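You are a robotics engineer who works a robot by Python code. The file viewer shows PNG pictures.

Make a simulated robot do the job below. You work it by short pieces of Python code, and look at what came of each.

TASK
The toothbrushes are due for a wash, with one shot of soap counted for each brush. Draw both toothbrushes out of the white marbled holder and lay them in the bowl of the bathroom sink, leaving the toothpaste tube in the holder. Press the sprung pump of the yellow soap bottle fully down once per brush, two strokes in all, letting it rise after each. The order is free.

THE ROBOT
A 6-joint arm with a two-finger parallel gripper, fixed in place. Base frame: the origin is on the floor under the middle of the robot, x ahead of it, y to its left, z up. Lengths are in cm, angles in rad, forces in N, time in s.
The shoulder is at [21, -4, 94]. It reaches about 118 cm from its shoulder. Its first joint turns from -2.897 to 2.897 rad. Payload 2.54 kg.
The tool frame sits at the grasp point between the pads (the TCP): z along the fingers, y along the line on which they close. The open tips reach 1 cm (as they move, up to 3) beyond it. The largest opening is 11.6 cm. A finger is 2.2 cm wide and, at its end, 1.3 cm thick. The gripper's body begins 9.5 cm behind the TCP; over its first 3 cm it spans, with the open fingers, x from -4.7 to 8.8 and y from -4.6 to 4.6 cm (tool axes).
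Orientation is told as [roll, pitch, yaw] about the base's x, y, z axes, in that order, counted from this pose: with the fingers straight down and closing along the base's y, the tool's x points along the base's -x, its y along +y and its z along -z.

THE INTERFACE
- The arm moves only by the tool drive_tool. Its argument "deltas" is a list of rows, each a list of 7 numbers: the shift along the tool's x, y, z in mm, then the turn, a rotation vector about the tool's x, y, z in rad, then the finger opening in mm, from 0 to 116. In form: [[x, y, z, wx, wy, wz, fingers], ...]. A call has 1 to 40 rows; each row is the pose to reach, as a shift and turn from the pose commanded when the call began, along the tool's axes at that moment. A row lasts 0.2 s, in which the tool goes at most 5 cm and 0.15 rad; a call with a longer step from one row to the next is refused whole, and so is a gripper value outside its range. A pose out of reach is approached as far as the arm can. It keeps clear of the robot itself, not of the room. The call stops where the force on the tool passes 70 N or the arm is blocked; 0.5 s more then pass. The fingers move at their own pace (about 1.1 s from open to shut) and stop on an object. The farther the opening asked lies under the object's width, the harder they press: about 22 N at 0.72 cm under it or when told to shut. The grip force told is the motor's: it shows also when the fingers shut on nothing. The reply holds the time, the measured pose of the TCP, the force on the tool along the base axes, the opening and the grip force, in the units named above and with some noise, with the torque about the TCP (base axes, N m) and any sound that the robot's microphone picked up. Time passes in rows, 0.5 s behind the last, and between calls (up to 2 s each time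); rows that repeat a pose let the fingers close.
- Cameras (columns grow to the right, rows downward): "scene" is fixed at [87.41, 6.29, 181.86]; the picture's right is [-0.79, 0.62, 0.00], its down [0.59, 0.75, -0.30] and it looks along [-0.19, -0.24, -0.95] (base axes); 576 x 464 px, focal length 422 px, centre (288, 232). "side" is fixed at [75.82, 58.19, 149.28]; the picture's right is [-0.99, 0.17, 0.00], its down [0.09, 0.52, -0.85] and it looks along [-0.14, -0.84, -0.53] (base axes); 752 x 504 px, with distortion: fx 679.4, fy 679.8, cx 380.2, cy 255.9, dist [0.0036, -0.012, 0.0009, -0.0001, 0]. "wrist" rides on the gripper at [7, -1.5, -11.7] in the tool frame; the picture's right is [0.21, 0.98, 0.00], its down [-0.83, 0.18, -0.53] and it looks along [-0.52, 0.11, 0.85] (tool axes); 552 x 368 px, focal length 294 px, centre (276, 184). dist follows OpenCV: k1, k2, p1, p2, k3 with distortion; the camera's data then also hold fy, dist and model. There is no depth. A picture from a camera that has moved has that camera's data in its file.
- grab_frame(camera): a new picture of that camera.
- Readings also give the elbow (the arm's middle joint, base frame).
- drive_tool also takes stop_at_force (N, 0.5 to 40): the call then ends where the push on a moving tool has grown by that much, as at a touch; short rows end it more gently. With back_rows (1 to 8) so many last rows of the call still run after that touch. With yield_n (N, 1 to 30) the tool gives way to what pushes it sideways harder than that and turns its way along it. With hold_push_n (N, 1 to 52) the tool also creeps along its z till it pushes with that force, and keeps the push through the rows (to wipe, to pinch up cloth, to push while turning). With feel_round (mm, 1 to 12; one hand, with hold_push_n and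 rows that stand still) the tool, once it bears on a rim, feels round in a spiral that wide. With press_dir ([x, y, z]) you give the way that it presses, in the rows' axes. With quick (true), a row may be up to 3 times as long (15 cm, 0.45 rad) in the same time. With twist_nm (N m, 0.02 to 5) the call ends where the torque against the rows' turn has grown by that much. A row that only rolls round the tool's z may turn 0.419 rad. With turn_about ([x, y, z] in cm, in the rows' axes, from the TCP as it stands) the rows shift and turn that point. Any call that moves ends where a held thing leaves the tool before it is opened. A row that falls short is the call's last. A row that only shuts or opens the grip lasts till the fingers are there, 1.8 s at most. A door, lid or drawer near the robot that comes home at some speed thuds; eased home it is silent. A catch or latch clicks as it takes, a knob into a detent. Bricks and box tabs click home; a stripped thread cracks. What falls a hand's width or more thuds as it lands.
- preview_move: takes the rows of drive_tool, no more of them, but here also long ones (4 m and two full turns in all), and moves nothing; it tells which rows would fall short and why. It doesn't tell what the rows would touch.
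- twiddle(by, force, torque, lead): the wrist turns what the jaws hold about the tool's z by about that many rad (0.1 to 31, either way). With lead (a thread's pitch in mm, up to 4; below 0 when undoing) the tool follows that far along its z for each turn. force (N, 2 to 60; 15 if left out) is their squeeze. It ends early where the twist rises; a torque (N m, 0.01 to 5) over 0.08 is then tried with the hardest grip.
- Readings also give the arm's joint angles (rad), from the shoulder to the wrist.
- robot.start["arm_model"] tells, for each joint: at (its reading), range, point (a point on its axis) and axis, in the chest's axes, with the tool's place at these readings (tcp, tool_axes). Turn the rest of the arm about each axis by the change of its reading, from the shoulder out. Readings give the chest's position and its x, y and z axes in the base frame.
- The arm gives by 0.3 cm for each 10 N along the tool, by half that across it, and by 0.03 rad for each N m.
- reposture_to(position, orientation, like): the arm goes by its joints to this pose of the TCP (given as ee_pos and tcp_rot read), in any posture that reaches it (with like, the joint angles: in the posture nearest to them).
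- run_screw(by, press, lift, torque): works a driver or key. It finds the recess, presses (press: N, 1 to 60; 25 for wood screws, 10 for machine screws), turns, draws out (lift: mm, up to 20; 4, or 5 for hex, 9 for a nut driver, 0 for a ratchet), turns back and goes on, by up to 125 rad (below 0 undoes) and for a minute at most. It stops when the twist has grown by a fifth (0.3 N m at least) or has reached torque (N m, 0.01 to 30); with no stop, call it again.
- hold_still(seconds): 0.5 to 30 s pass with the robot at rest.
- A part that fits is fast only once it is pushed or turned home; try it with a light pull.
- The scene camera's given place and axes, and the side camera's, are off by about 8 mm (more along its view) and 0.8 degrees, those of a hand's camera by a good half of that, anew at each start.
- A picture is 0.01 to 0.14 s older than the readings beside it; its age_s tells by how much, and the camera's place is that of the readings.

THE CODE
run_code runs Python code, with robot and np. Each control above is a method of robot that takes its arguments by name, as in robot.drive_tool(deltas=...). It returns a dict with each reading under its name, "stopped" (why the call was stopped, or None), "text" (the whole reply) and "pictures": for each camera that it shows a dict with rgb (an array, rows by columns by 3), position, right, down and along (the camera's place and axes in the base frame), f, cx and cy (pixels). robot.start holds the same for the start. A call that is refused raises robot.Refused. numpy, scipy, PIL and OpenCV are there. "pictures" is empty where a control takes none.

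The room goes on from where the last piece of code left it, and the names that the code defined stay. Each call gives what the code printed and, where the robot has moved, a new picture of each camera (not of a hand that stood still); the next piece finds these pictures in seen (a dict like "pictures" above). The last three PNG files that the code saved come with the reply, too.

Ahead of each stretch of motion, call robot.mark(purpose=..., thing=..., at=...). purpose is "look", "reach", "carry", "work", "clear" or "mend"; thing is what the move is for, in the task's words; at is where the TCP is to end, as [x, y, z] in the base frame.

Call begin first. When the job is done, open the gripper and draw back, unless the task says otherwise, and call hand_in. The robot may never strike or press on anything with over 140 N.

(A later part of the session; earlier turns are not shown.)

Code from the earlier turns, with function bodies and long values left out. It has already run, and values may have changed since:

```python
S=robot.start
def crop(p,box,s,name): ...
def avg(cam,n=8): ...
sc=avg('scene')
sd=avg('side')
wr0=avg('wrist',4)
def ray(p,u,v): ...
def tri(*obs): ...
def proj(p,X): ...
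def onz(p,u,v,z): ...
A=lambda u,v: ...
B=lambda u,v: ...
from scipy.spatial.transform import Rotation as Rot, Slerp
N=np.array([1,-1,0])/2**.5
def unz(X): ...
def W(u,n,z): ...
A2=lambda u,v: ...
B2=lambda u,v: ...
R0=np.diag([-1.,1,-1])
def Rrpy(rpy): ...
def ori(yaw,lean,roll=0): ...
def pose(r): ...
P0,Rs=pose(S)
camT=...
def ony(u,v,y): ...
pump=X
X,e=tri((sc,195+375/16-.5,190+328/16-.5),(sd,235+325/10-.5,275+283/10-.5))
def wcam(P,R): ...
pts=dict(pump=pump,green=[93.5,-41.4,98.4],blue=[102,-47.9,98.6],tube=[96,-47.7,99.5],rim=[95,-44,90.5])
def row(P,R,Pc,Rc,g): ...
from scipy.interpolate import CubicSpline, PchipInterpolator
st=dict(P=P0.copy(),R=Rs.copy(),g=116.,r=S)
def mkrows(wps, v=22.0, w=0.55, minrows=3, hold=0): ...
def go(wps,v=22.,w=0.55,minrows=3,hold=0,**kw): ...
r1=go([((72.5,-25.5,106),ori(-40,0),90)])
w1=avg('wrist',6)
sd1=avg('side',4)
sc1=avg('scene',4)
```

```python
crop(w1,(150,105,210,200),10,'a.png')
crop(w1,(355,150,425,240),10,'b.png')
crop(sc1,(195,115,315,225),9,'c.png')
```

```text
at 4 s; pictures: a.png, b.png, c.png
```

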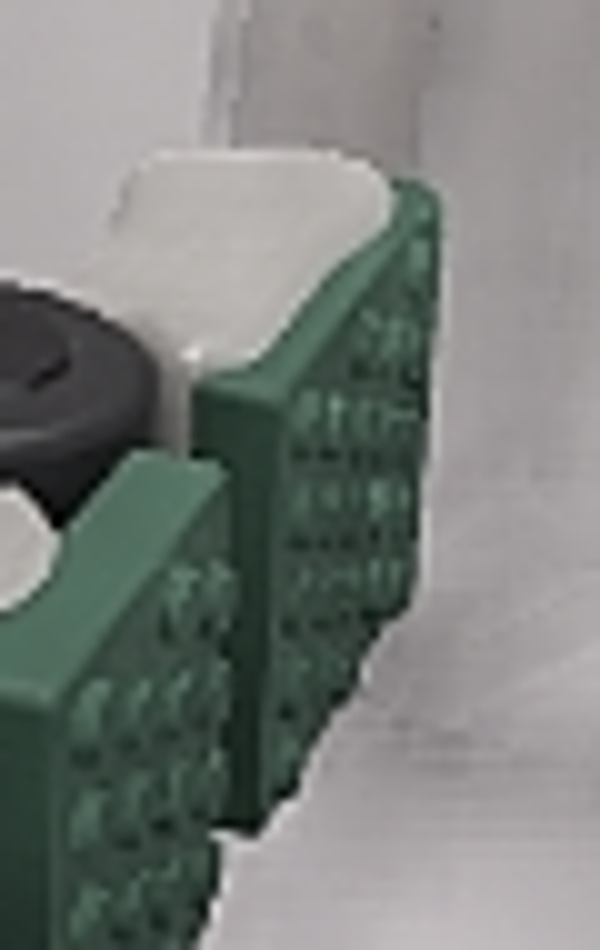

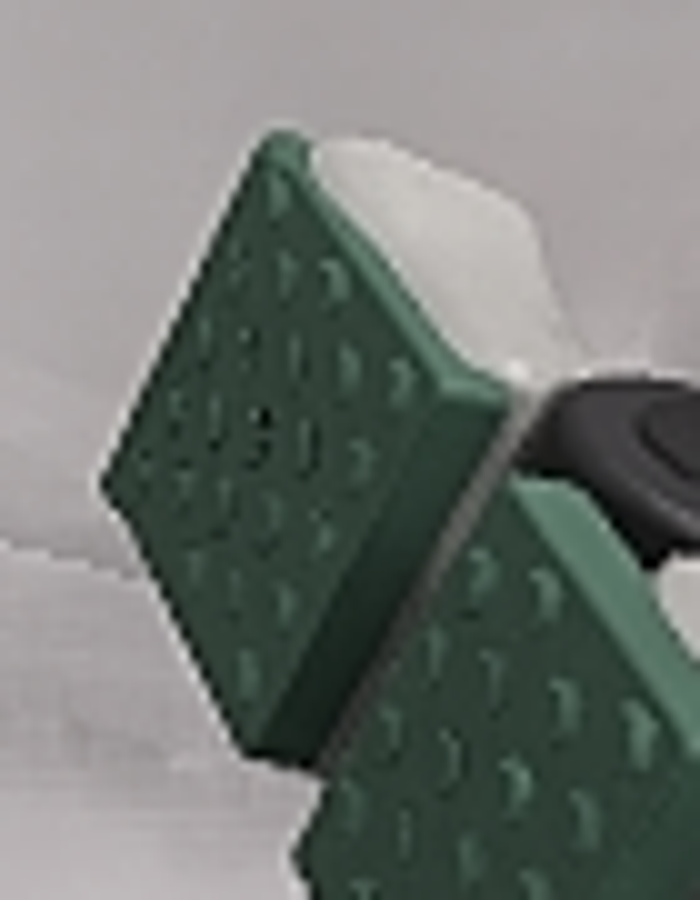

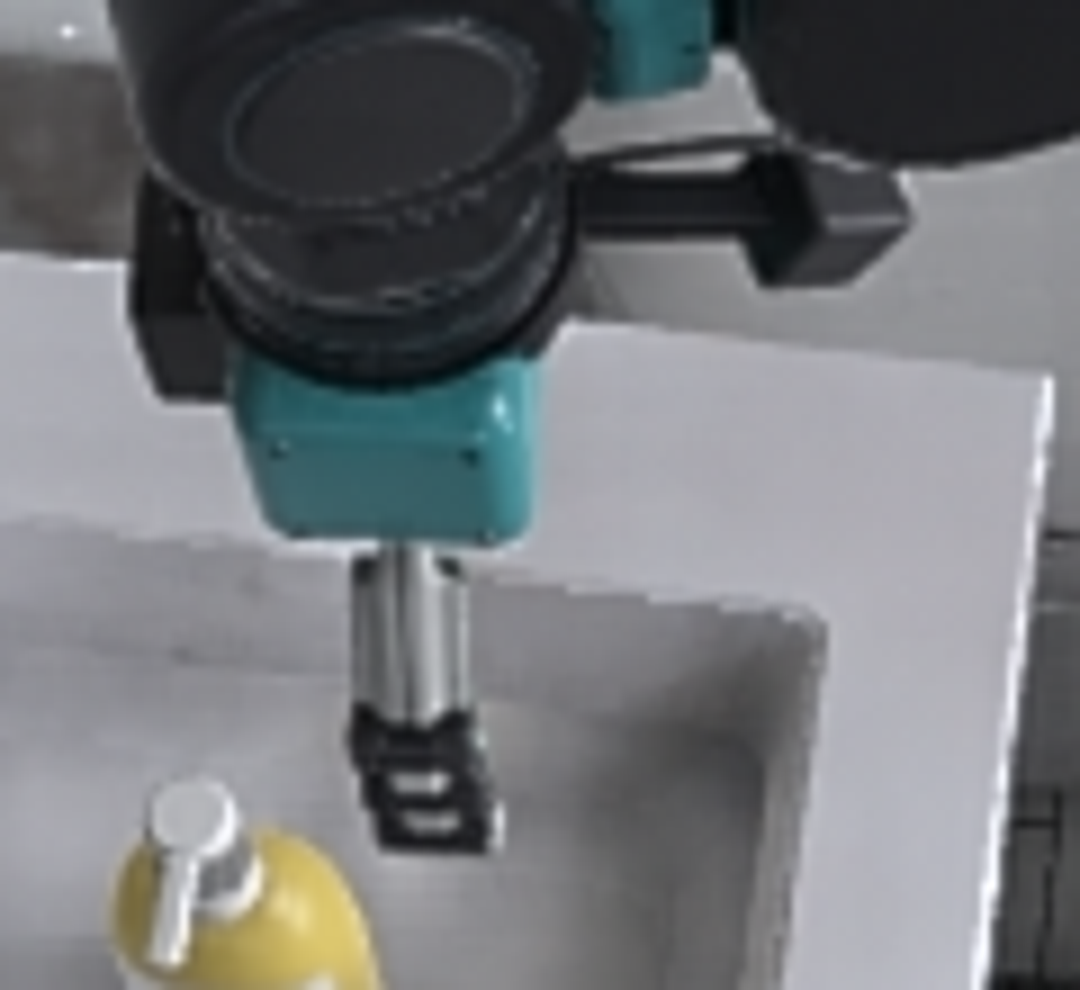

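```python
from scipy.optimize import least_squares
P1,R1=pose(r1)
print('cam in tool',R1.T@(w1['position']-P1),R1.T@w1['right'],R1.T@w1['down'],R1.T@w1['along'])
def camR(p):
    M=np.array([p['right'],p['down'],p['along']]).T; a,_,b=np.linalg.svd(M); return a@b
al=np.array([-7,1.5,11.7])*0+ (camT['along']+R1.T@w1['along'])/2
mountR=camR(dict(right=(camT['right']+R1.T@w1['right'])/2,down=(camT['down']+R1.T@w1['down'])/2,along=al)); mountP=np.array([7.03,-1.52,-11.72])
poses={}
def addpose(i,r,w):
    P,R=pose(r); R2=camR(w)@mountR.T; P2=w['position']-R2@mountP
    Rm=Rot.from_matrix([R,R2]).mean().as_matrix(); poses[i]=((P+P2)/2,Rm); print(i,P,P2.round(2))
addpose(0,S,wr0); addpose(1,r1,w1)
OBS=[] # (cam,poseidx,name,u,v,sigma)
def ob(cam,i,off,s,sig=0.7,**k):
    for n,(u,v) in k.items(): OBS.append((cam,i,n,off[0]+u/s,off[1]+v/s,sig))
ob('scene',0,(195,190),16,0.4,pump=(335,245),nozzle=(292,515))
ob('side',0,(235,275),10,0.5,pump=(310,125),nozzle=(135,265))
ob('wrist',1,(200,80),8,0.7,pump=(452,662),nozzle=(730,718),drain=(955,674))
ob('scene',0,(60,160),6,0.6,drain=(812,652),lever=(437,478),tubeL=(183,147),tubeR=(307,129))
ob('side',0,(80,170),5,0.6,drain=(574,1130),lever=(275,438),tubeL=(305,90),tubeR=(418,112))
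ob('scene',0,(70,170),10,0.7,green=(588,295),tap=(335,680),bluetip=(68,308),blueneck=(190,372))
ob('side',0,(90,180),8,0.7,green=(592,262),tap=(145,580),bluetip=(205,135),blueneck=(250,265))
ob('wrist',1,(195,220),7,1.,green=(432,862),lever=(835,655),tap=(705,785),blueneck=(368,1012))
ob('side',0,(0,0),2,1.,T_s0=(1409,356),T_s1=(1484,352),T_s2=(1386,439),T_s3=(1465,434))
ob('side',1,(240,90),7,.5,T_s0=(170,147),T_s1=(325,182),T_s2=(185,333),T_s3=(338,367))
ob('scene',1,(195,115),9,.5,T_s0=(278,452),T_s1=(470,456),T_s2=(300,530),T_s3=(485,535))
ob('side',1,(240,90),7,.8,F_Lpt=(613,810),F_Lmt=(527,790),F_Lpr=(613,715),F_Lmr=(527,690))
ob('wrist',1,(150,105),10,1.,F_Lpt=(440,185),F_Lmt=(412,605),F_Lpr=(278,402),F_Lmr=(255,838))
ob('wrist',1,(355,150),10,1.,F_Rpt=(272,128),F_Rmt=(100,485),F_Rpr=(443,392),F_Rmr=(250,758))
ob('wrist',0,(0,0),2,1.2,F_Lpt=(318,254),F_Lmt=(318,342),F_Lpr=(272,298),F_Lmr=(273,394),F_Rpt=(826,360),F_Rmt=(788,430),F_Rpr=(872,420),F_Rmr=(830,492))
ob('scene',0,(0,0),1,1.,c1=(311.5,156.5),c2=(281,415))
ob('side',0,(0,0),2,1.,c1=(885,638))
ob('wrist',0,(0,0),2,1.,c2=(472,584))
opening={0:11.64,1:9.15}
def BA(verbose=True):
    names=sorted({o[2] for o in OBS if o[2][:2] not in('T_','F_')}); pk=sorted(poses)
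    fixed=dict(scene=sc,side=sd)
    def cams(x):
        C={}
        for j,k in enumerate(('scene','side')):
            c={a:b for a,b in fixed[k].items() if a!='rgb'}; M=Rot.from_rotvec(x[6*j+3:6*j+6]).as_matrix()@camR(c)
            c.update(position=c['position']+x[6*j:6*j+3],right=M[:,0],down=M[:,1],along=M[:,2]); C[k]=c
        mP=mountP+x[12:15]; mR=Rot.from_rotvec(x[15:18]).as_matrix()@mountR; PP={}
        for j,i in enumerate(pk):
            e=x[26+7*j:33+7*j]; P=poses[i][0]+e[:3]; R=Rot.from_rotvec(e[3:6]).as_matrix()@poses[i][1]; PP[i]=(P,R,e[6]); M=R@mR
            C['wrist',i]=dict(position=P+R@mP,right=M[:,0],down=M[:,1],along=M[:,2],f=wr0['f'],cx=276,cy=184)
        return C,PP,mP,mR
    o0=26+7*len(pk); x0=np.zeros(o0+3*len(names)); x0[18:26]=[1.8,4.4,-14,-10.5,1.05,2.4,0.05,0]
    for j in range(len(pk)): x0[32+7*j]=1.5
    C=cams(x0)[0]
    for j,n in enumerate(names): x0[o0+3*j:o0+3*j+3]=tri(*[(C[(c,i) if c=='wrist' else c],u,v) for c,i,m,u,v,s in OBS if m==n])[0]
    def res(x):
        C,PP,_,_=cams(x); out=[]; a,b,z1,z2,hw,L,dy,sx=x[18:26]
        for c,i,n,u,v,s in OBS:
            P,R,zt=PP[i]
            if n[:2]=='T_': k=int(n[3]); X=P+R@[sx+(a if k%2 else -a),b,z1 if k<2 else z2]
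            elif n[:2]=='F_': X=P+R@[hw if n[3]=='p' else -hw,(opening[i]/2+dy)*(1 if n[2]=='R' else -1),zt-(L if n[4]=='r' else 0)]
            else: j=names.index(n); X=x[o0+3*j:o0+3*j+3]
            out+=list((proj(C[(c,i) if c=='wrist' else c],X)-[u,v])/s)
        out+=list(x[:18]/np.array([.7]*3+[.011]*3+[.7]*3+[.011]*3+[.4]*3+[.007]*3))
        out+=[(hw-1.08)/.06,(dy-.05)/.07,sx/.1]
        for j in range(len(pk)): out+=list(x[26+7*j:32+7*j]/np.array([.06]*3+[.002]*3))+[(x[32+7*j]-1.5)/3]
        return np.array(out)
    s=least_squares(res,x0,loss='soft_l1',f_scale=2,x_scale='jac'); x=s.x
    C,PP,mP,mR=cams(x); X={n:x[o0+3*j:o0+3*j+3] for j,n in enumerate(names)}
    if verbose:
        cov=np.sqrt(np.diag(np.linalg.pinv(s.jac.T@s.jac)))
        print('cam',x[:18].round(3).reshape(3,6),'tool',x[18:26].round(2),'tips',{i:round(PP[i][2],2) for i in pk})
        for j,n in enumerate(names): print(n,X[n].round(2),unz(X[n]),cov[o0+3*j:o0+3*j+3].round(2))
        rr=s.fun[:2*len(OBS)].reshape(-1,2); print('rms',rr.std().round(2),[(o[:3],e.round(1)) for o,e in zip(OBS,rr) if np.abs(e).max()>2])
    return C,PP,X,mP,mR
C,PP,XX,mP,mR=BA()
```

```text
cam in tool [  7.00682517  -1.60101259 -11.85085903] [2.16128188e-01 9.76338868e-01 1.50714426e-05] [-0.82500768  0.1826249  -0.53481737] [-0.52218914  0.1154959   0.84501677]
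0 [ 42.67  12.83 113.55] [ 42.59  12.64 113.62]
1 [ 72.37 -25.66 105.89] [ 72.36 -25.72 106.03]
cam [[ 0.396  0.019 -0.013  0.006  0.005 -0.   ]
 [ 0.092  0.286  0.733 -0.     0.013  0.004]
 [-0.387 -0.418  0.238  0.005  0.001 -0.005]] tool [  1.68   4.31 -15.04 -11.6    1.07   2.32   0.08  -0.  ] tips {0: np.float64(0.38), 1: np.float64(1.42)}
blueneck [100.84 -45.11  97.17] [ 39.41 103.2   97.17] [0.21 0.27 0.41]
bluetip [101.6  -46.38  99.49] [ 39.05 104.64  99.49] [0.21 0.38 0.46]
c1 [ 49.31 -31.25  80.19] [12.77 56.96 80.19] [0.27 0.51 0.68]
c2 [94.93 14.16 80.28] [77.14 57.11 80.28] [0.37 0.28 0.63]
drain [ 91.32 -27.69  71.8 ] [44.99 84.15 71.8 ] [0.22 0.25 0.5 ]
green [ 93.19 -39.52  99.63] [37.95 93.84 99.63] [0.17 0.21 0.4 ]
lever [ 97.56 -33.96  95.13] [44.97 92.99 95.13] [0.18 0.2  0.4 ]
nozzle [ 81.19 -29.01  88.7 ] [36.89 77.92 88.7 ] [0.14 0.16 0.41]
pump [ 78.39 -31.89  89.13] [32.88 77.98 89.13] [0.13 0.16 0.42]
tap [102.57 -38.85  93.54] [ 45.06 100.    93.54] [0.21 0.24 0.42]
tubeL [ 97.49 -47.19 100.44] [ 35.57 102.3  100.44] [0.18 0.34 0.44]
tubeR [ 93.72 -45.18 100.36] [ 34.32  98.22 100.36] [0.17 0.31 0.44]
rms 0.66 [(('scene', 0, 'green'), array([0.2, 2.2])), (('side', 0, 'T_s1'), array([3., 0.])), (('wrist', 0, 'F_Rmr'), array([-2.3,  0.6]))]
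at 4 s; pictures: none, as the robot has not moved
```

```python
robot.mark(purpose='reach',thing='pump of the yellow soap bottle',at=[78.4,-31.9,93.8])
st['P']=PP[1][0].copy()
r2=go([((77.6,-31.0,98.5),ori(-44,0),0),((78.4,-31.9,93.8),ori(-45,0),0)],v=14)
w2=avg('wrist',6); sd2=avg('side',6); sc2=avg('scene',4)
crop(w2,(200,70,380,250),6,'a.png')
crop(sd2,(210,130,340,340),6,'b.png')
crop(sc2,(160,130,280,250),8,'c.png')
```

```text
8 rows; time: 5.9
ee_pos: [78.23, -31.67, 93.78]
tcp_rot: [0.002, 0.001, -0.787]
contact_force: [0.6, -0.7, -0.7]
torque: [-0.01, -0.01, 0.0]
opening: 0.01
grip_force: 18.5
joint angles: [0.449, 0.41, 0.0, 2.012, 0.002, 1.571, 0.339]
elbow: [37.14, -11.68, 135.03]
joints allow a turn about the tool's z of: [2.618, -3.316]

stopped None unz [32.92 77.71 93.78] err [-0.17  0.23 -0.02] [ 0.002 -0.001 -0.002]
at 6 s; pictures: scene, wrist, side, a.png, b.png, c.png
```

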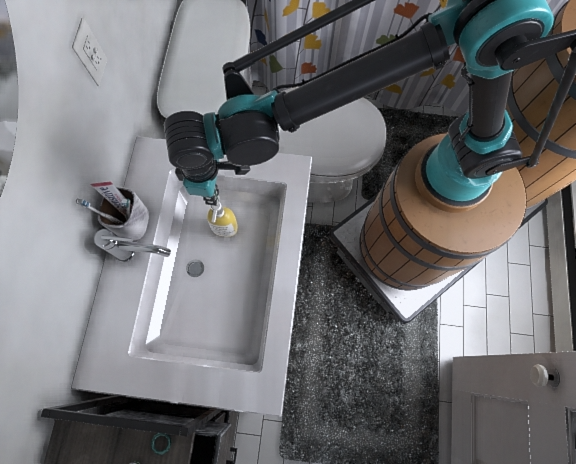

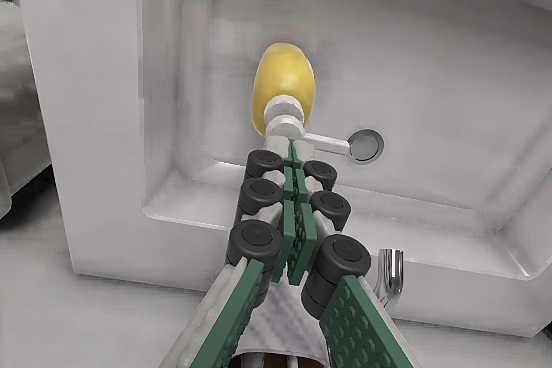

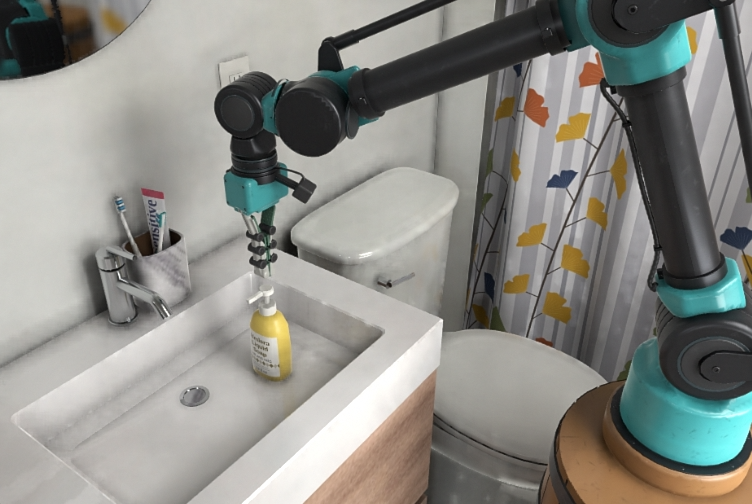

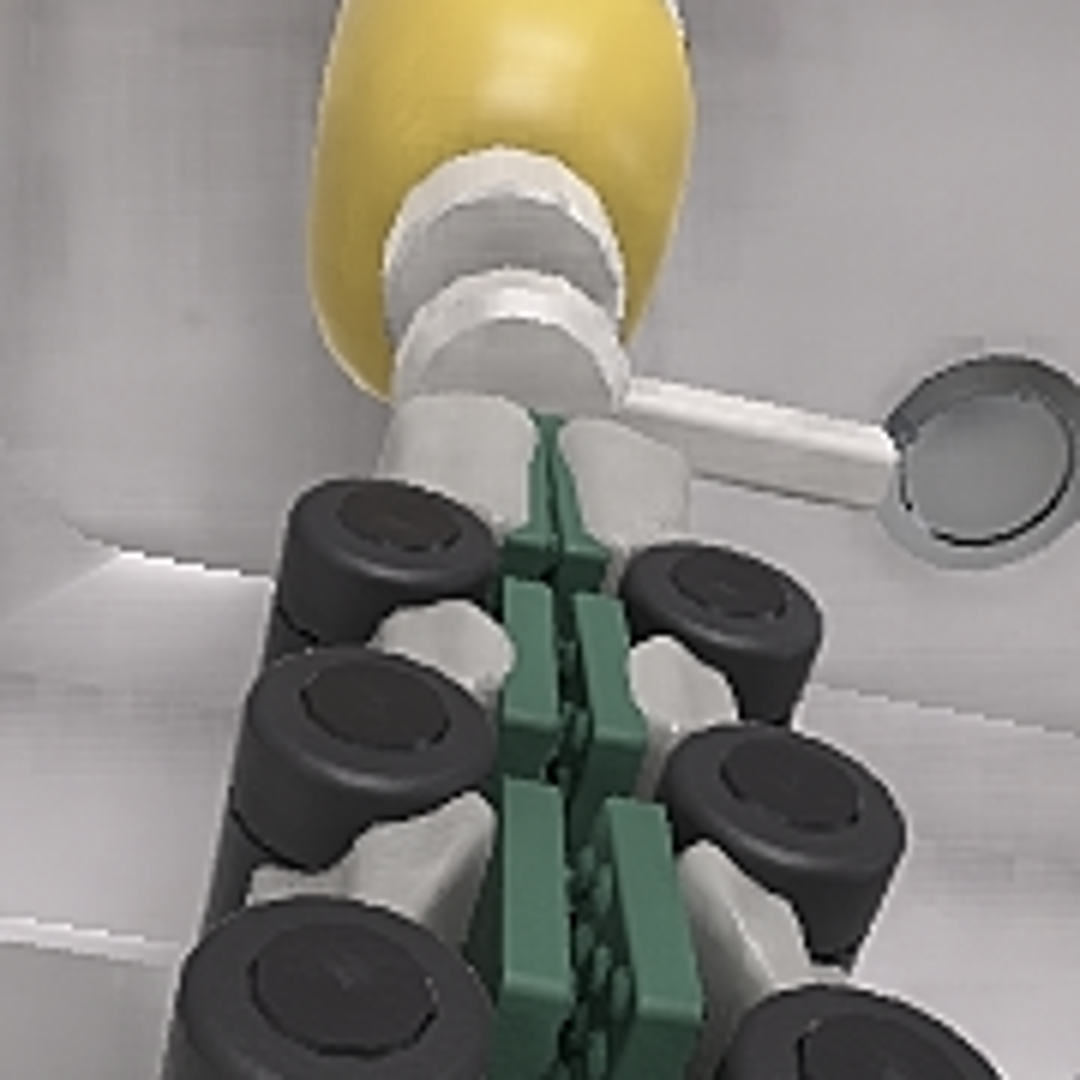

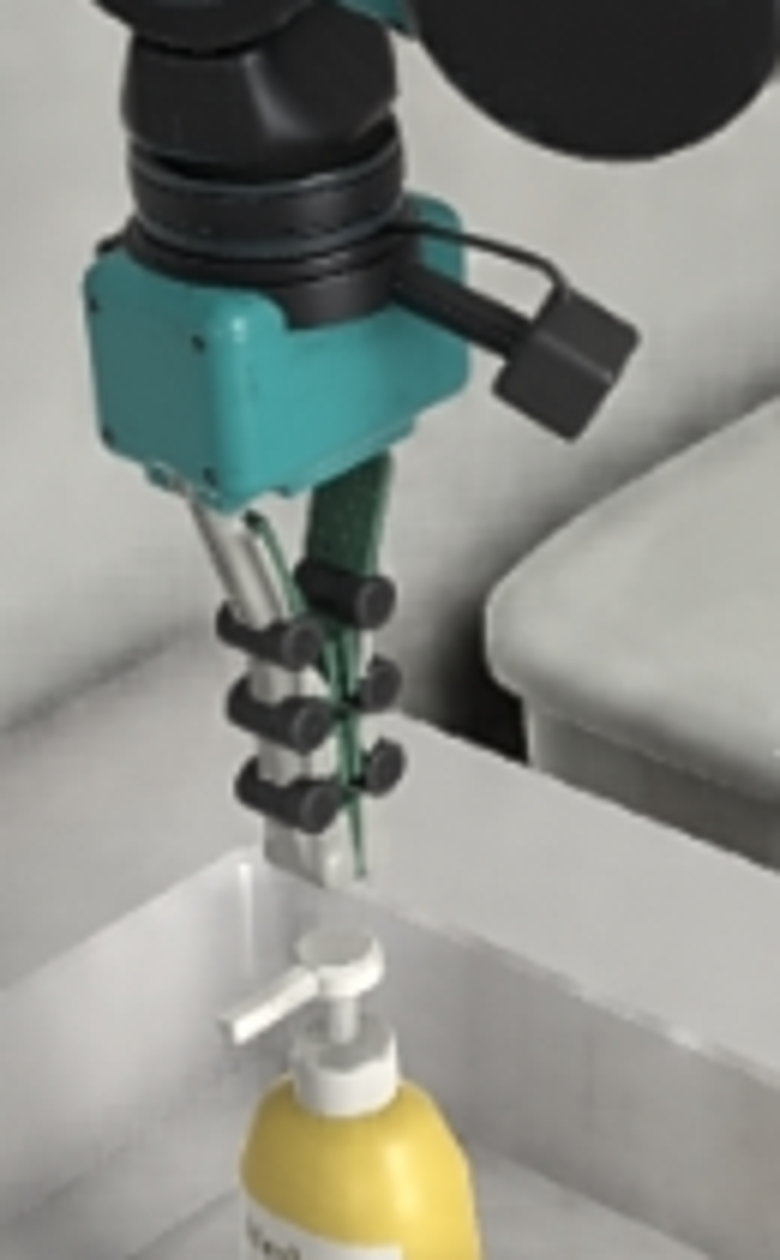

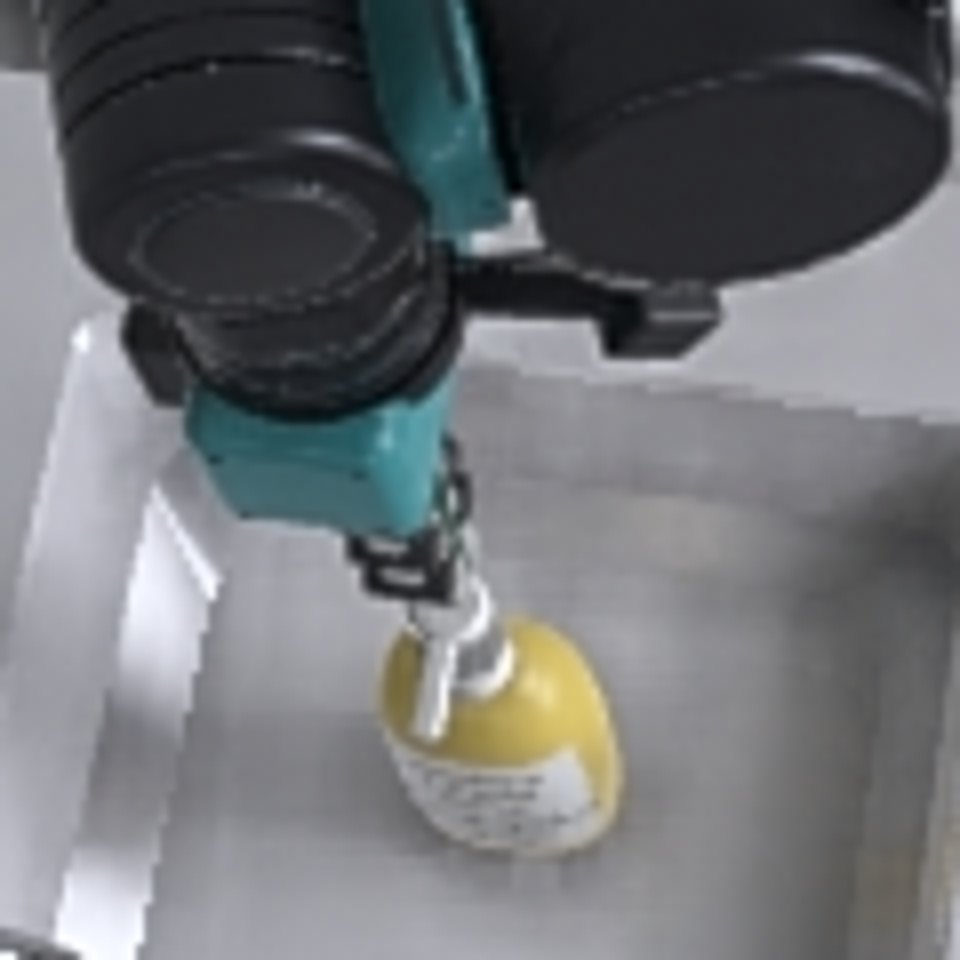

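```python
addpose(2,r2,w2); opening[2]=-0.1
ob('wrist',2,(200,70),6,0.8,pump=(507,417),nozzle=(888,472),drain=(990,462),F_Lpt=(547,413),F_Lpr=(555,548))
ob('side',2,(210,130),6,.5,T_s0=(96,303),T_s1=(198,344),T_s2=(108,437),T_s3=(210,476),F_Lpt=(362,880))
ob('scene',2,(160,130),8,.6,T_s0=(215,460),T_s1=(359,477))
C,PP,XX,mP,mR=BA(); print(PP[2][0],unz(PP[2][0]))
print('collar',tri((C['scene'],195+375/16,190+328/16),(C['side'],235+325/10,275+283/10),(C['wrist',1],200+468/8,80+560/8),(C['wrist',2],200+503/6,70+298/6)))
for z in(72,72.5,73): print(z,proj(C['side'],[*XX['pump'][:2],z]),proj(C['wrist',1],[*XX['pump'][:2],z]),proj(C['wrist',1],np.array([*XX['pump'][:2],z])-3.7*N))
```

```text
2 [ 78.23 -31.67  93.78] [ 78.26 -31.79  93.83]
cam [[ 0.479 -0.093 -0.035  0.008  0.007  0.   ]
 [ 0.085  0.258  0.617 -0.002  0.015  0.005]
 [-0.414 -0.434  0.187  0.004  0.002 -0.005]] tool [  1.68   4.29 -15.09 -11.66   1.06   2.32   0.07  -0.02] tips {0: np.float64(0.3), 1: np.float64(1.33), 2: np.float64(1.98)}
blueneck [100.74 -44.97  97.27] [ 39.44 103.03  97.27] [0.16 0.23 0.38]
bluetip [101.51 -46.21  99.61] [ 39.1  104.45  99.61] [0.17 0.34 0.42]
c1 [ 49.29 -31.16  80.47] [12.82 56.88 80.47] [0.25 0.48 0.62]
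c2 [94.76 14.2  80.43] [77.04 56.96 80.43] [0.34 0.24 0.6 ]
drain [ 91.14 -27.52  72.06] [44.99 83.91 72.06] [0.15 0.15 0.4 ]
green [ 93.11 -39.42  99.72] [37.97 93.71 99.72] [0.13 0.17 0.37]
lever [ 97.46 -33.85  95.23] [44.97 92.85 95.23] [0.13 0.16 0.37]
nozzle [ 81.1  -28.92  88.87] [36.9  77.79 88.87] [0.09 0.08 0.36]
pump [ 78.32 -31.8   89.3 ] [32.9  77.87 89.3 ] [0.08 0.08 0.37]
tap [102.45 -38.72  93.65] [45.07 99.82 93.65] [0.16 0.19 0.38]
tubeL [ 97.4  -47.02 100.57] [ 35.63 102.12 100.57] [0.15 0.29 0.41]
tubeR [ 93.65 -45.03 100.49] [ 34.38  98.06 100.49] [0.13 0.27 0.4 ]
rms 0.63 [(('scene', 0, 'green'), array([0.2, 2.2])), (('side', 0, 'T_s1'), array([3.1, 0.1])), (('wrist', 0, 'F_Rmr'), array([-2.2,  0.6]))]
[ 78.26340297 -31.75145389  93.81023014] [32.89 77.79 93.81]
collar (array([ 78.28, -31.68,  86.28]), [0.1, 0.06, 0.04, 0.06])
72 [273.50922679 371.27493383] [263.23794972 111.20950447] [270.12726417  88.54613548]
72.5 [273.31033683 369.03782533] [263.10288191 112.2396022 ] [270.05236904  89.4032527 ]
73 [273.11054623 366.79058664] [262.96531167 113.28878481] [269.97602659  90.27693329]
at 6 s; pictures: none, as the robot has not moved
```

```python
robot.mark(purpose='work',thing='pump of the yellow soap bottle',at=[78.3,-31.8,89.3])
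st['P']=PP[2][0].copy()
r3=go([((78.3,-31.78,89.3),ori(-45,0),0)],v=3.5,hold=3)
w3=avg('wrist',4); sd3=avg('side',6)
crop(w3,(200,50,380,230),5,'a.png')
crop(sd3,(235,255,305,345),10,'b.png')
```

```text
12 rows; time: 8.4
ee_pos: [78.24, -31.84, 89.95]
tcp_rot: [0.002, 0.001, -0.787]
contact_force: [0.8, -0.2, 19.3]
mean force: [0.38, -0.15, 18.86]
torque: [-0.01, -0.03, 0.0]
opening: 0.01
grip_force: 16.3
joint angles: [0.452, 0.454, 0.0, 2.101, 0.002, 1.571, 0.335]
elbow: [38.64, -12.49, 133.88]
joints allow a turn about the tool's z of: [2.618, -3.316]

stopped None unz [32.81 77.84 89.95] err [-0.06 -0.06  0.65] [ 0.002 -0.001 -0.002]
at 8 s; pictures: scene, wrist, side, a.png, b.png
```

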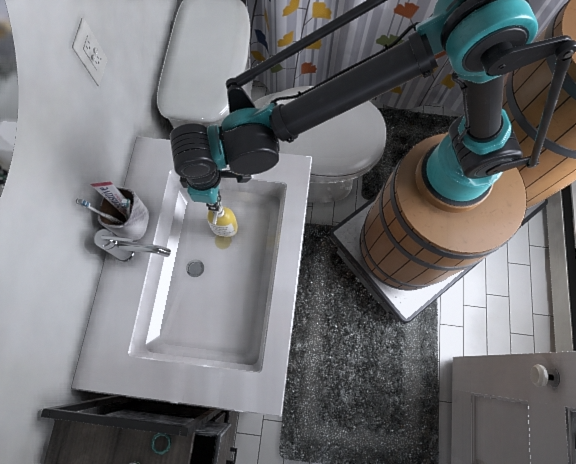

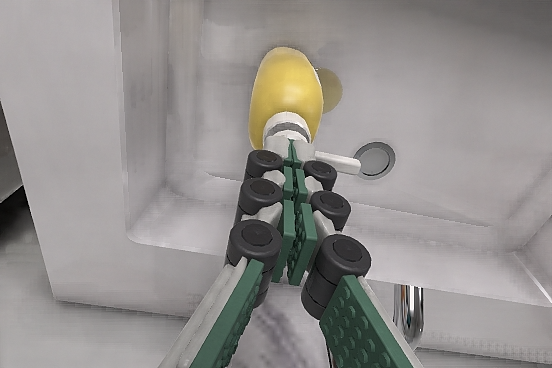

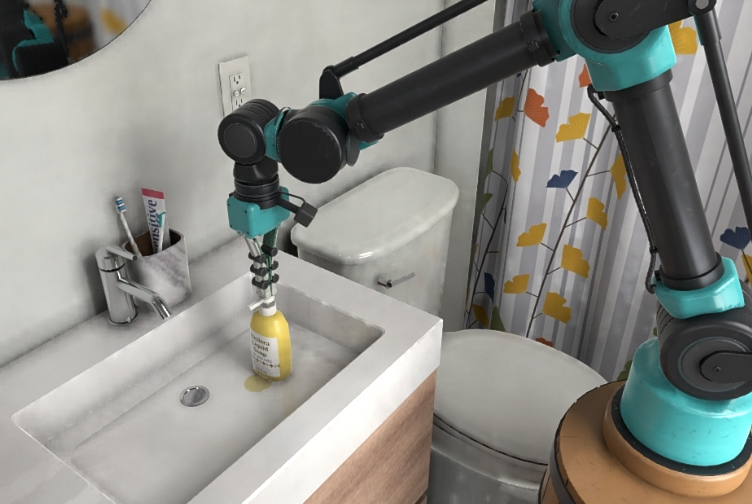

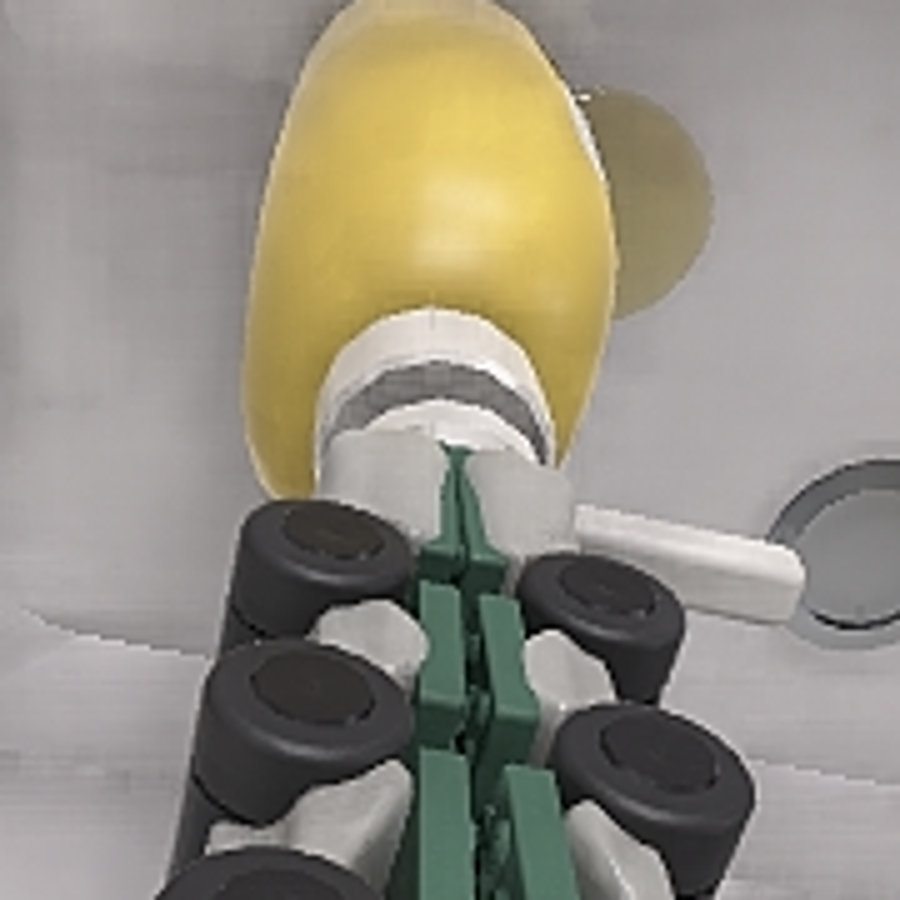

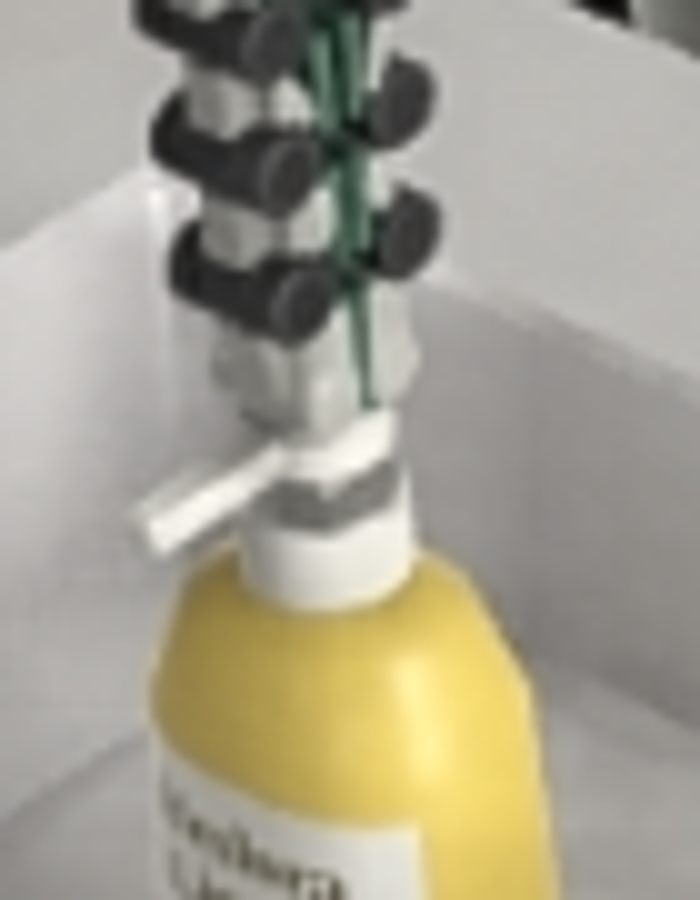

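```python
robot.mark(purpose='work',thing='pump of the yellow soap bottle',at=[78.3,-31.8,89.6])
r4=go([((78.3,-31.78,88.8),ori(-45,0),0)],v=3.5,minrows=2,hold=3)
sd4=avg('side',6)
crop(sd4,(235,255,305,345),10,'b.png')
```

```text
6 rows; time: 9.7
ee_pos: [78.27, -31.83, 89.93]
tcp_rot: [0.0, 0.001, -0.787]
contact_force: [-1.4, -0.3, 30.7]
mean force: [-1.19, -0.34, 30.24]
torque: [-0.02, 0.04, -0.02]
opening: 0.01
grip_force: 16.1
joint angles: [0.45, 0.457, 0.0, 2.101, 0.0, 1.573, 0.337]
elbow: [38.7, -12.52, 133.77]
joints allow a turn about the tool's z of: [2.618, -3.316]

stopped None unz [32.84 77.85 89.93] err [-0.03 -0.05  1.13] [ 0.001  0.001 -0.002]
at 10 s; pictures: scene, wrist, side, b.png
```

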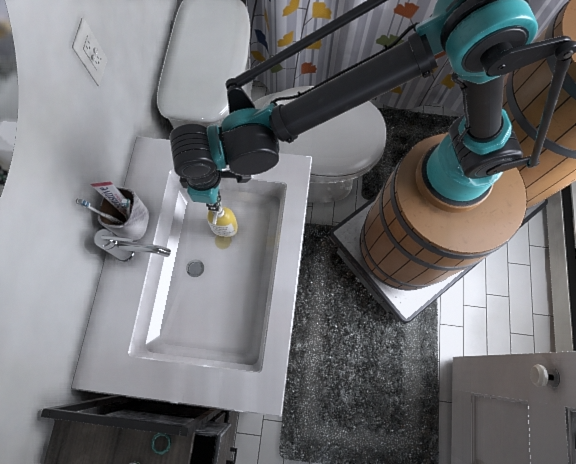

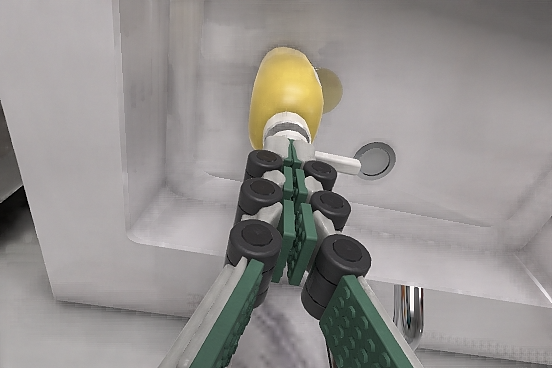

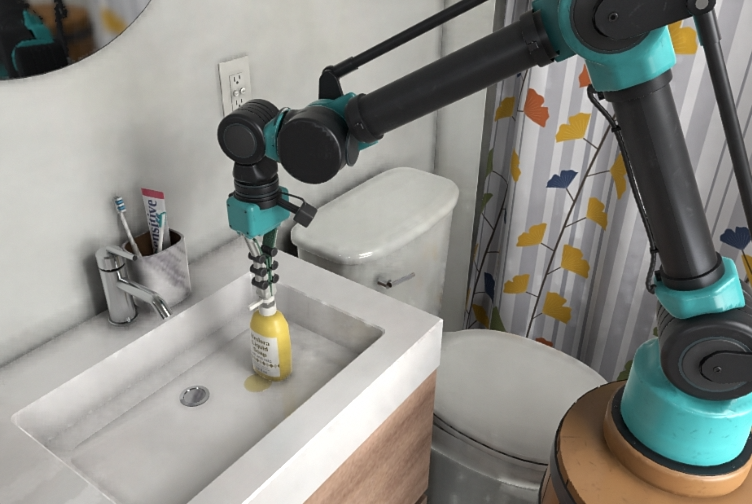

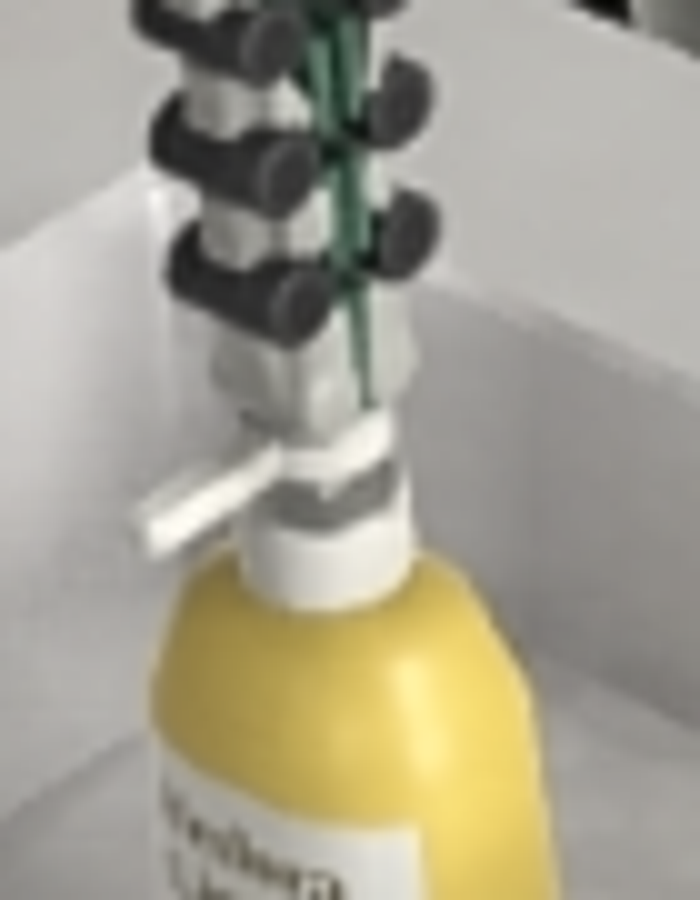

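```python
robot.mark(purpose='work',thing='pump of the yellow soap bottle',at=[78.3,-31.8,92.5])
r5=go([((78.3,-31.78,92.5),ori(-45,0),0)],v=6)
sd5=avg('side',6)
crop(sd5,(235,255,305,345),10,'b.png')
```

```text
6 rows; time: 11.2
ee_pos: [78.49, -31.85, 92.5]
tcp_rot: [0.002, 0.001, -0.787]
contact_force: [0.3, 0.2, 0.3]
torque: [-0.01, 0.04, -0.02]
opening: 0.01
grip_force: 19.1
joint angles: [0.45, 0.428, 0.0, 2.04, 0.002, 1.571, 0.337]
elbow: [37.8, -12.37, 134.38]
joints allow a turn about the tool's z of: [2.618, -3.316]

stopped None unz [32.98 78.02 92.5 ] err [ 0.19 -0.07  0.  ] [ 0.002 -0.001 -0.002]
at 11 s; pictures: scene, wrist, side, b.png
```

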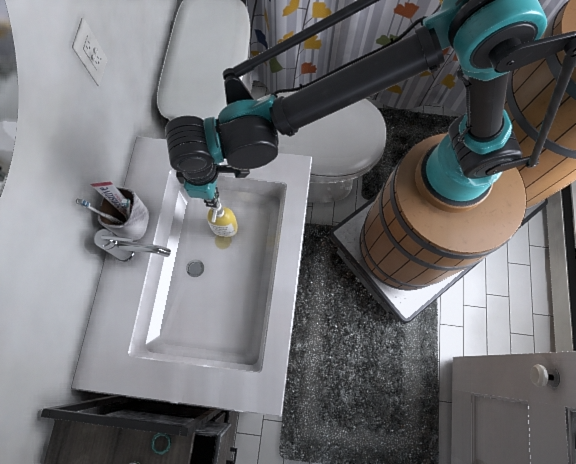

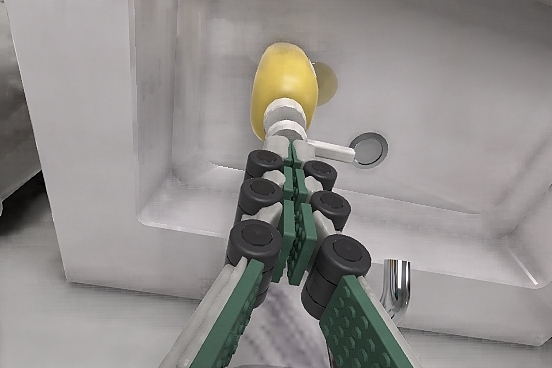

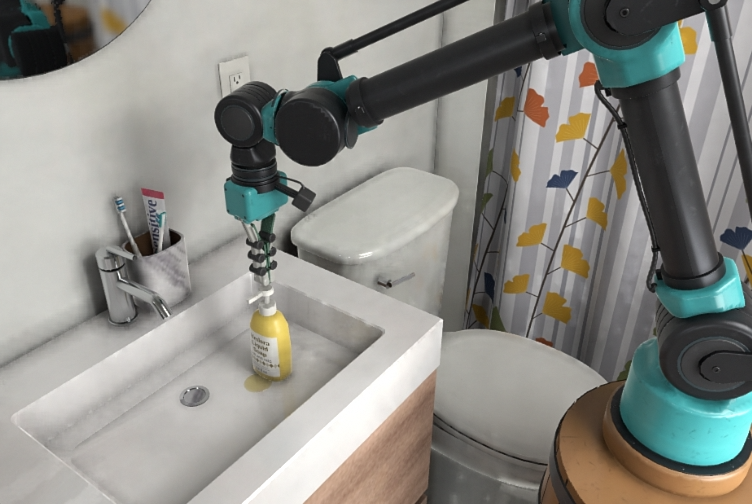

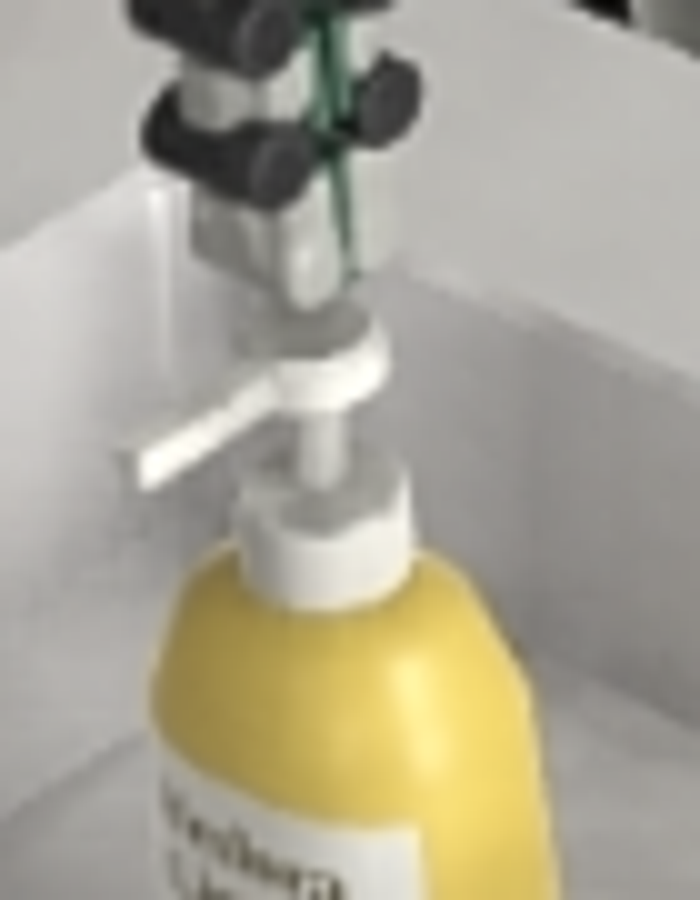

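```python
robot.mark(purpose='work',thing='pump of the yellow soap bottle',at=[78.3,-31.8,89.9])
r6=go([((78.3,-31.78,89.0),ori(-45,0),0)],v=4,hold=2)
sd6=avg('side',6)
crop(sd6,(235,255,305,345),10,'b.png')
# brush geometry with the fitted cameras
a2=lambda u,v:(C['scene'],70+u/10,170+v/10)
b2=lambda u,v:(C['side'],90+u/8,180+v/8)
c1=lambda u,v:(C['wrist',1],195+u/7,220+v/7)
def plane(o1,o2):
    o,d1=ray(*o1);_,d2=ray(*o2);n=np.cross(d1,d2);return o,n/np.linalg.norm(n)
def onplane(o1,pl):
    o,d=ray(*o1);return o+d*((pl[0]-o)@pl[1])/(d@pl[1])
pl=plane(b2(592,275),b2(556,570))
print('green',[unz(onplane(c1(*q),pl)) for q in[(435,848),(430,730),(420,520)]])
pl=plane(b2(250,265),b2(395,605))
print('blue',[unz(onplane(c1(*q),pl)) for q in[(368,1012),(380,880),(392,760)]])
print('blue sc',[unz(onplane(a2(*q),pl)) for q in[(190,372),(352,455),(520,520)]])
for z in(91.5,92): print('rim',z,[unz(onz(*c1(*q),z))[:2] for q in[(95,600),(150,505),(250,485),(420,505),(570,570),(520,720),(400,740),(160,695)]],[unz(onz(*b2(*q),z))[:2] for q in[(745,455),(550,590),(420,620),(258,530),(350,460),(640,392)]],[unz(onz(*a2(*q),z))[:2] for q in[(635,225),(615,450),(530,565),(290,500),(300,370),(500,175)]],sep='\n')
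```

```text
9 rows; time: 13.0
ee_pos: [78.39, -31.94, 90.01]
tcp_rot: [0.004, 0.0, -0.787]
contact_force: [3.0, -1.2, 27.5]
mean force: [1.62, -0.65, 28.21]
torque: [0.02, -0.01, 0.01]
opening: 0.01
grip_force: 15.9
joint angles: [0.452, 0.457, 0.0, 2.101, 0.002, 1.569, 0.335]
elbow: [38.72, -12.67, 134.15]
joints allow a turn about the tool's z of: [2.618, -3.316]

stopped None unz [32.85 78.02 90.01] err [ 0.09 -0.16  1.01] [ 0.003 -0.003 -0.002]
green [array([38.07, 93.64, 99.5 ]), array([38.09, 94.57, 96.98]), array([38.11, 96.68, 91.28])]
blue [array([ 39.34, 103.3 ,  97.23]), array([ 39.23, 102.69,  95.05]), array([ 39.14, 102.07,  92.93])]
blue sc [array([ 39.49, 102.95,  97.11]), array([ 39.7 , 101.01,  93.12]), array([ 38.37, 100.56,  84.97])]
rim
91.5
[array([ 32.46, 100.88]), array([32.92, 97.61]), array([34.64, 96.41]), array([37.93, 95.97]), array([41.32, 96.95]), array([ 41.85, 102.09]), array([ 39.61, 103.59]), array([ 34.37, 103.63])]
[array([32.43, 97.44]), array([38.48, 96.31]), array([40.79, 97.46]), array([ 40.54, 103.03]), array([ 37.58, 103.93]), array([ 31.97, 101.38])]
[array([32.9 , 96.75]), array([38.37, 95.94]), array([41.28, 97.2 ]), array([ 40.43, 102.91]), array([ 37.34, 103.49]), array([ 32.06, 100.13])]
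rim
92
[array([ 32.42, 100.15]), array([32.87, 96.94]), array([34.56, 95.77]), array([37.78, 95.33]), array([41.1, 96.3]), array([ 41.63, 101.34]), array([ 39.44, 102.81]), array([ 34.29, 102.84])]
[array([32.97, 96.71]), array([38.96, 95.59]), array([41.27, 96.73]), array([ 41.01, 102.25]), array([ 38.07, 103.14]), array([ 32.51, 100.61])]
[array([33.09, 96.53]), array([38.52, 95.73]), array([41.43, 96.98]), array([ 40.58, 102.66]), array([ 37.51, 103.23]), array([32.25, 99.89])]
at 13 s; pictures: scene, wrist, side, b.png
```

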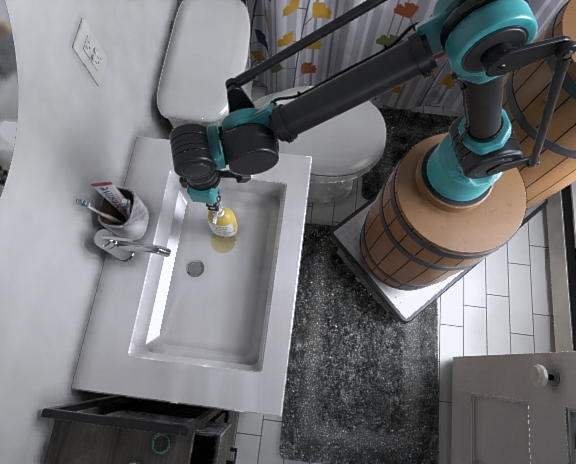

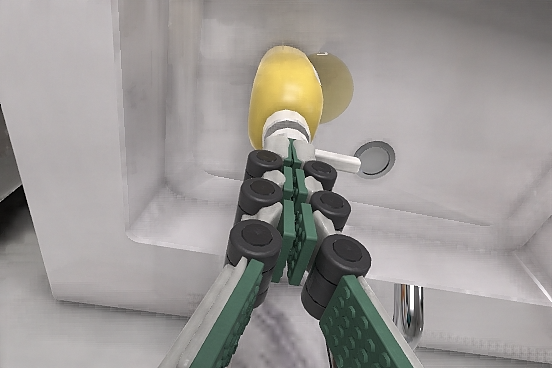

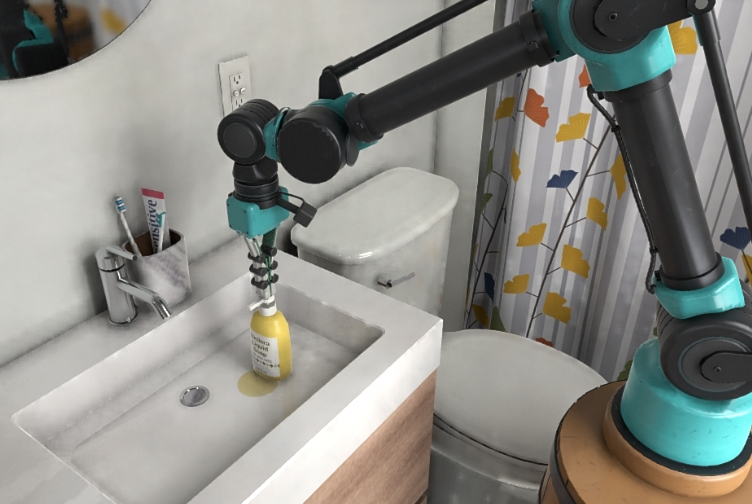

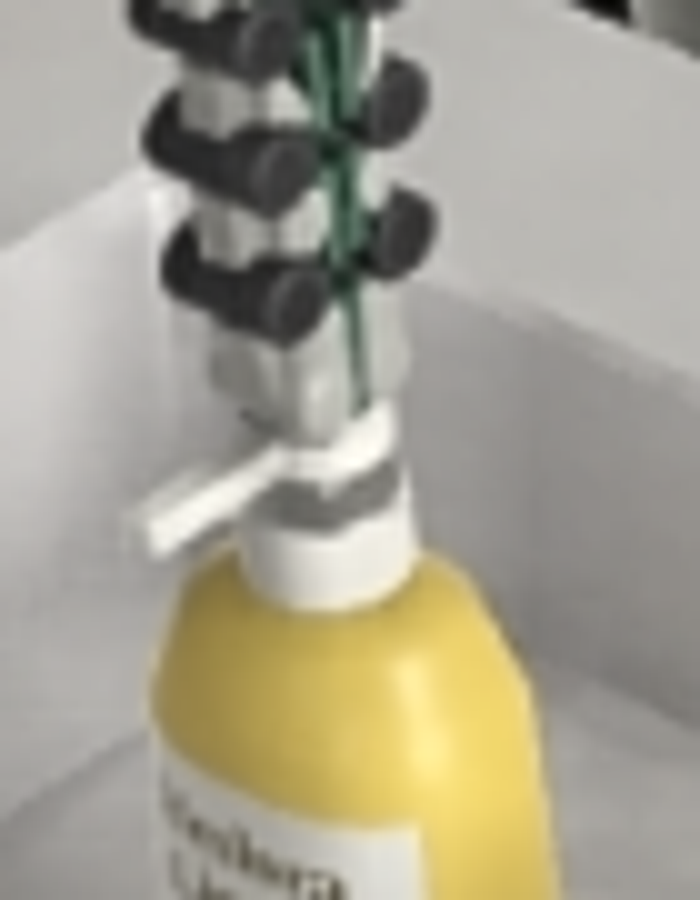

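```python
robot.mark(purpose='clear',thing='pump of the yellow soap bottle',at=[78.3,-31.8,93.5])
go([((78.3,-31.78,93.5),ori(-45,0),0)],v=9)
Rg=ori(-45,66); Gg=W(38.1,95.4,95.0); Pg=Gg-0.9*Rg[:,2]
robot.mark(purpose='reach',thing='green toothbrush',at=Pg.round(1).tolist())
r7=go([(W(34.5,81,97.5),ori(-45,20),12),(Pg-5.5*Rg[:,2],Rg,30)],v=14,w=0.6)
w7=avg('wrist',6); sd7=avg('side',6); sc7=avg('scene',4)
crop(w7,(180,20,400,280),4,'a.png')
crop(sd7,(90,150,340,340),5,'b.png')
```

```text
5 rows; time: 14.6
ee_pos: [78.42, -31.74, 93.52]
tcp_rot: [0.002, 0.001, -0.787]
contact_force: [-0.5, -0.1, 0.8]
torque: [0.0, 0.0, 0.0]
opening: 0.01
grip_force: 18.9
joint angles: [0.45, 0.417, 0.0, 2.018, 0.002, 1.571, 0.337]
elbow: [37.05, -11.78, 134.52]
joints allow a turn about the tool's z of: [2.618, -3.316]

stopped None unz [33.01 77.89 93.52] err [0.12 0.04 0.02] [ 0.002 -0.001 -0.002]
12 rows; time: 17.2
ee_pos: [90.32, -36.33, 97.61]
tcp_rot: [-0.014, -1.154, -0.778]
contact_force: [-0.7, 0.3, -0.9]
torque: [-0.02, -0.02, 0.02]
opening: 2.86
grip_force: 0.0
joint angles: [0.295, 0.408, 0.0, 2.349, -0.824, 0.637, 0.925]
elbow: [37.93, -9.44, 134.85]
joints allow a turn about the tool's z of: [2.094, -3.84]

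stopped None unz [38.18 89.56 97.61] err [0.06 0.05 0.01] [-0.005  0.003 -0.005]
at 17 s; pictures: scene, wrist, side, a.png, b.png
```

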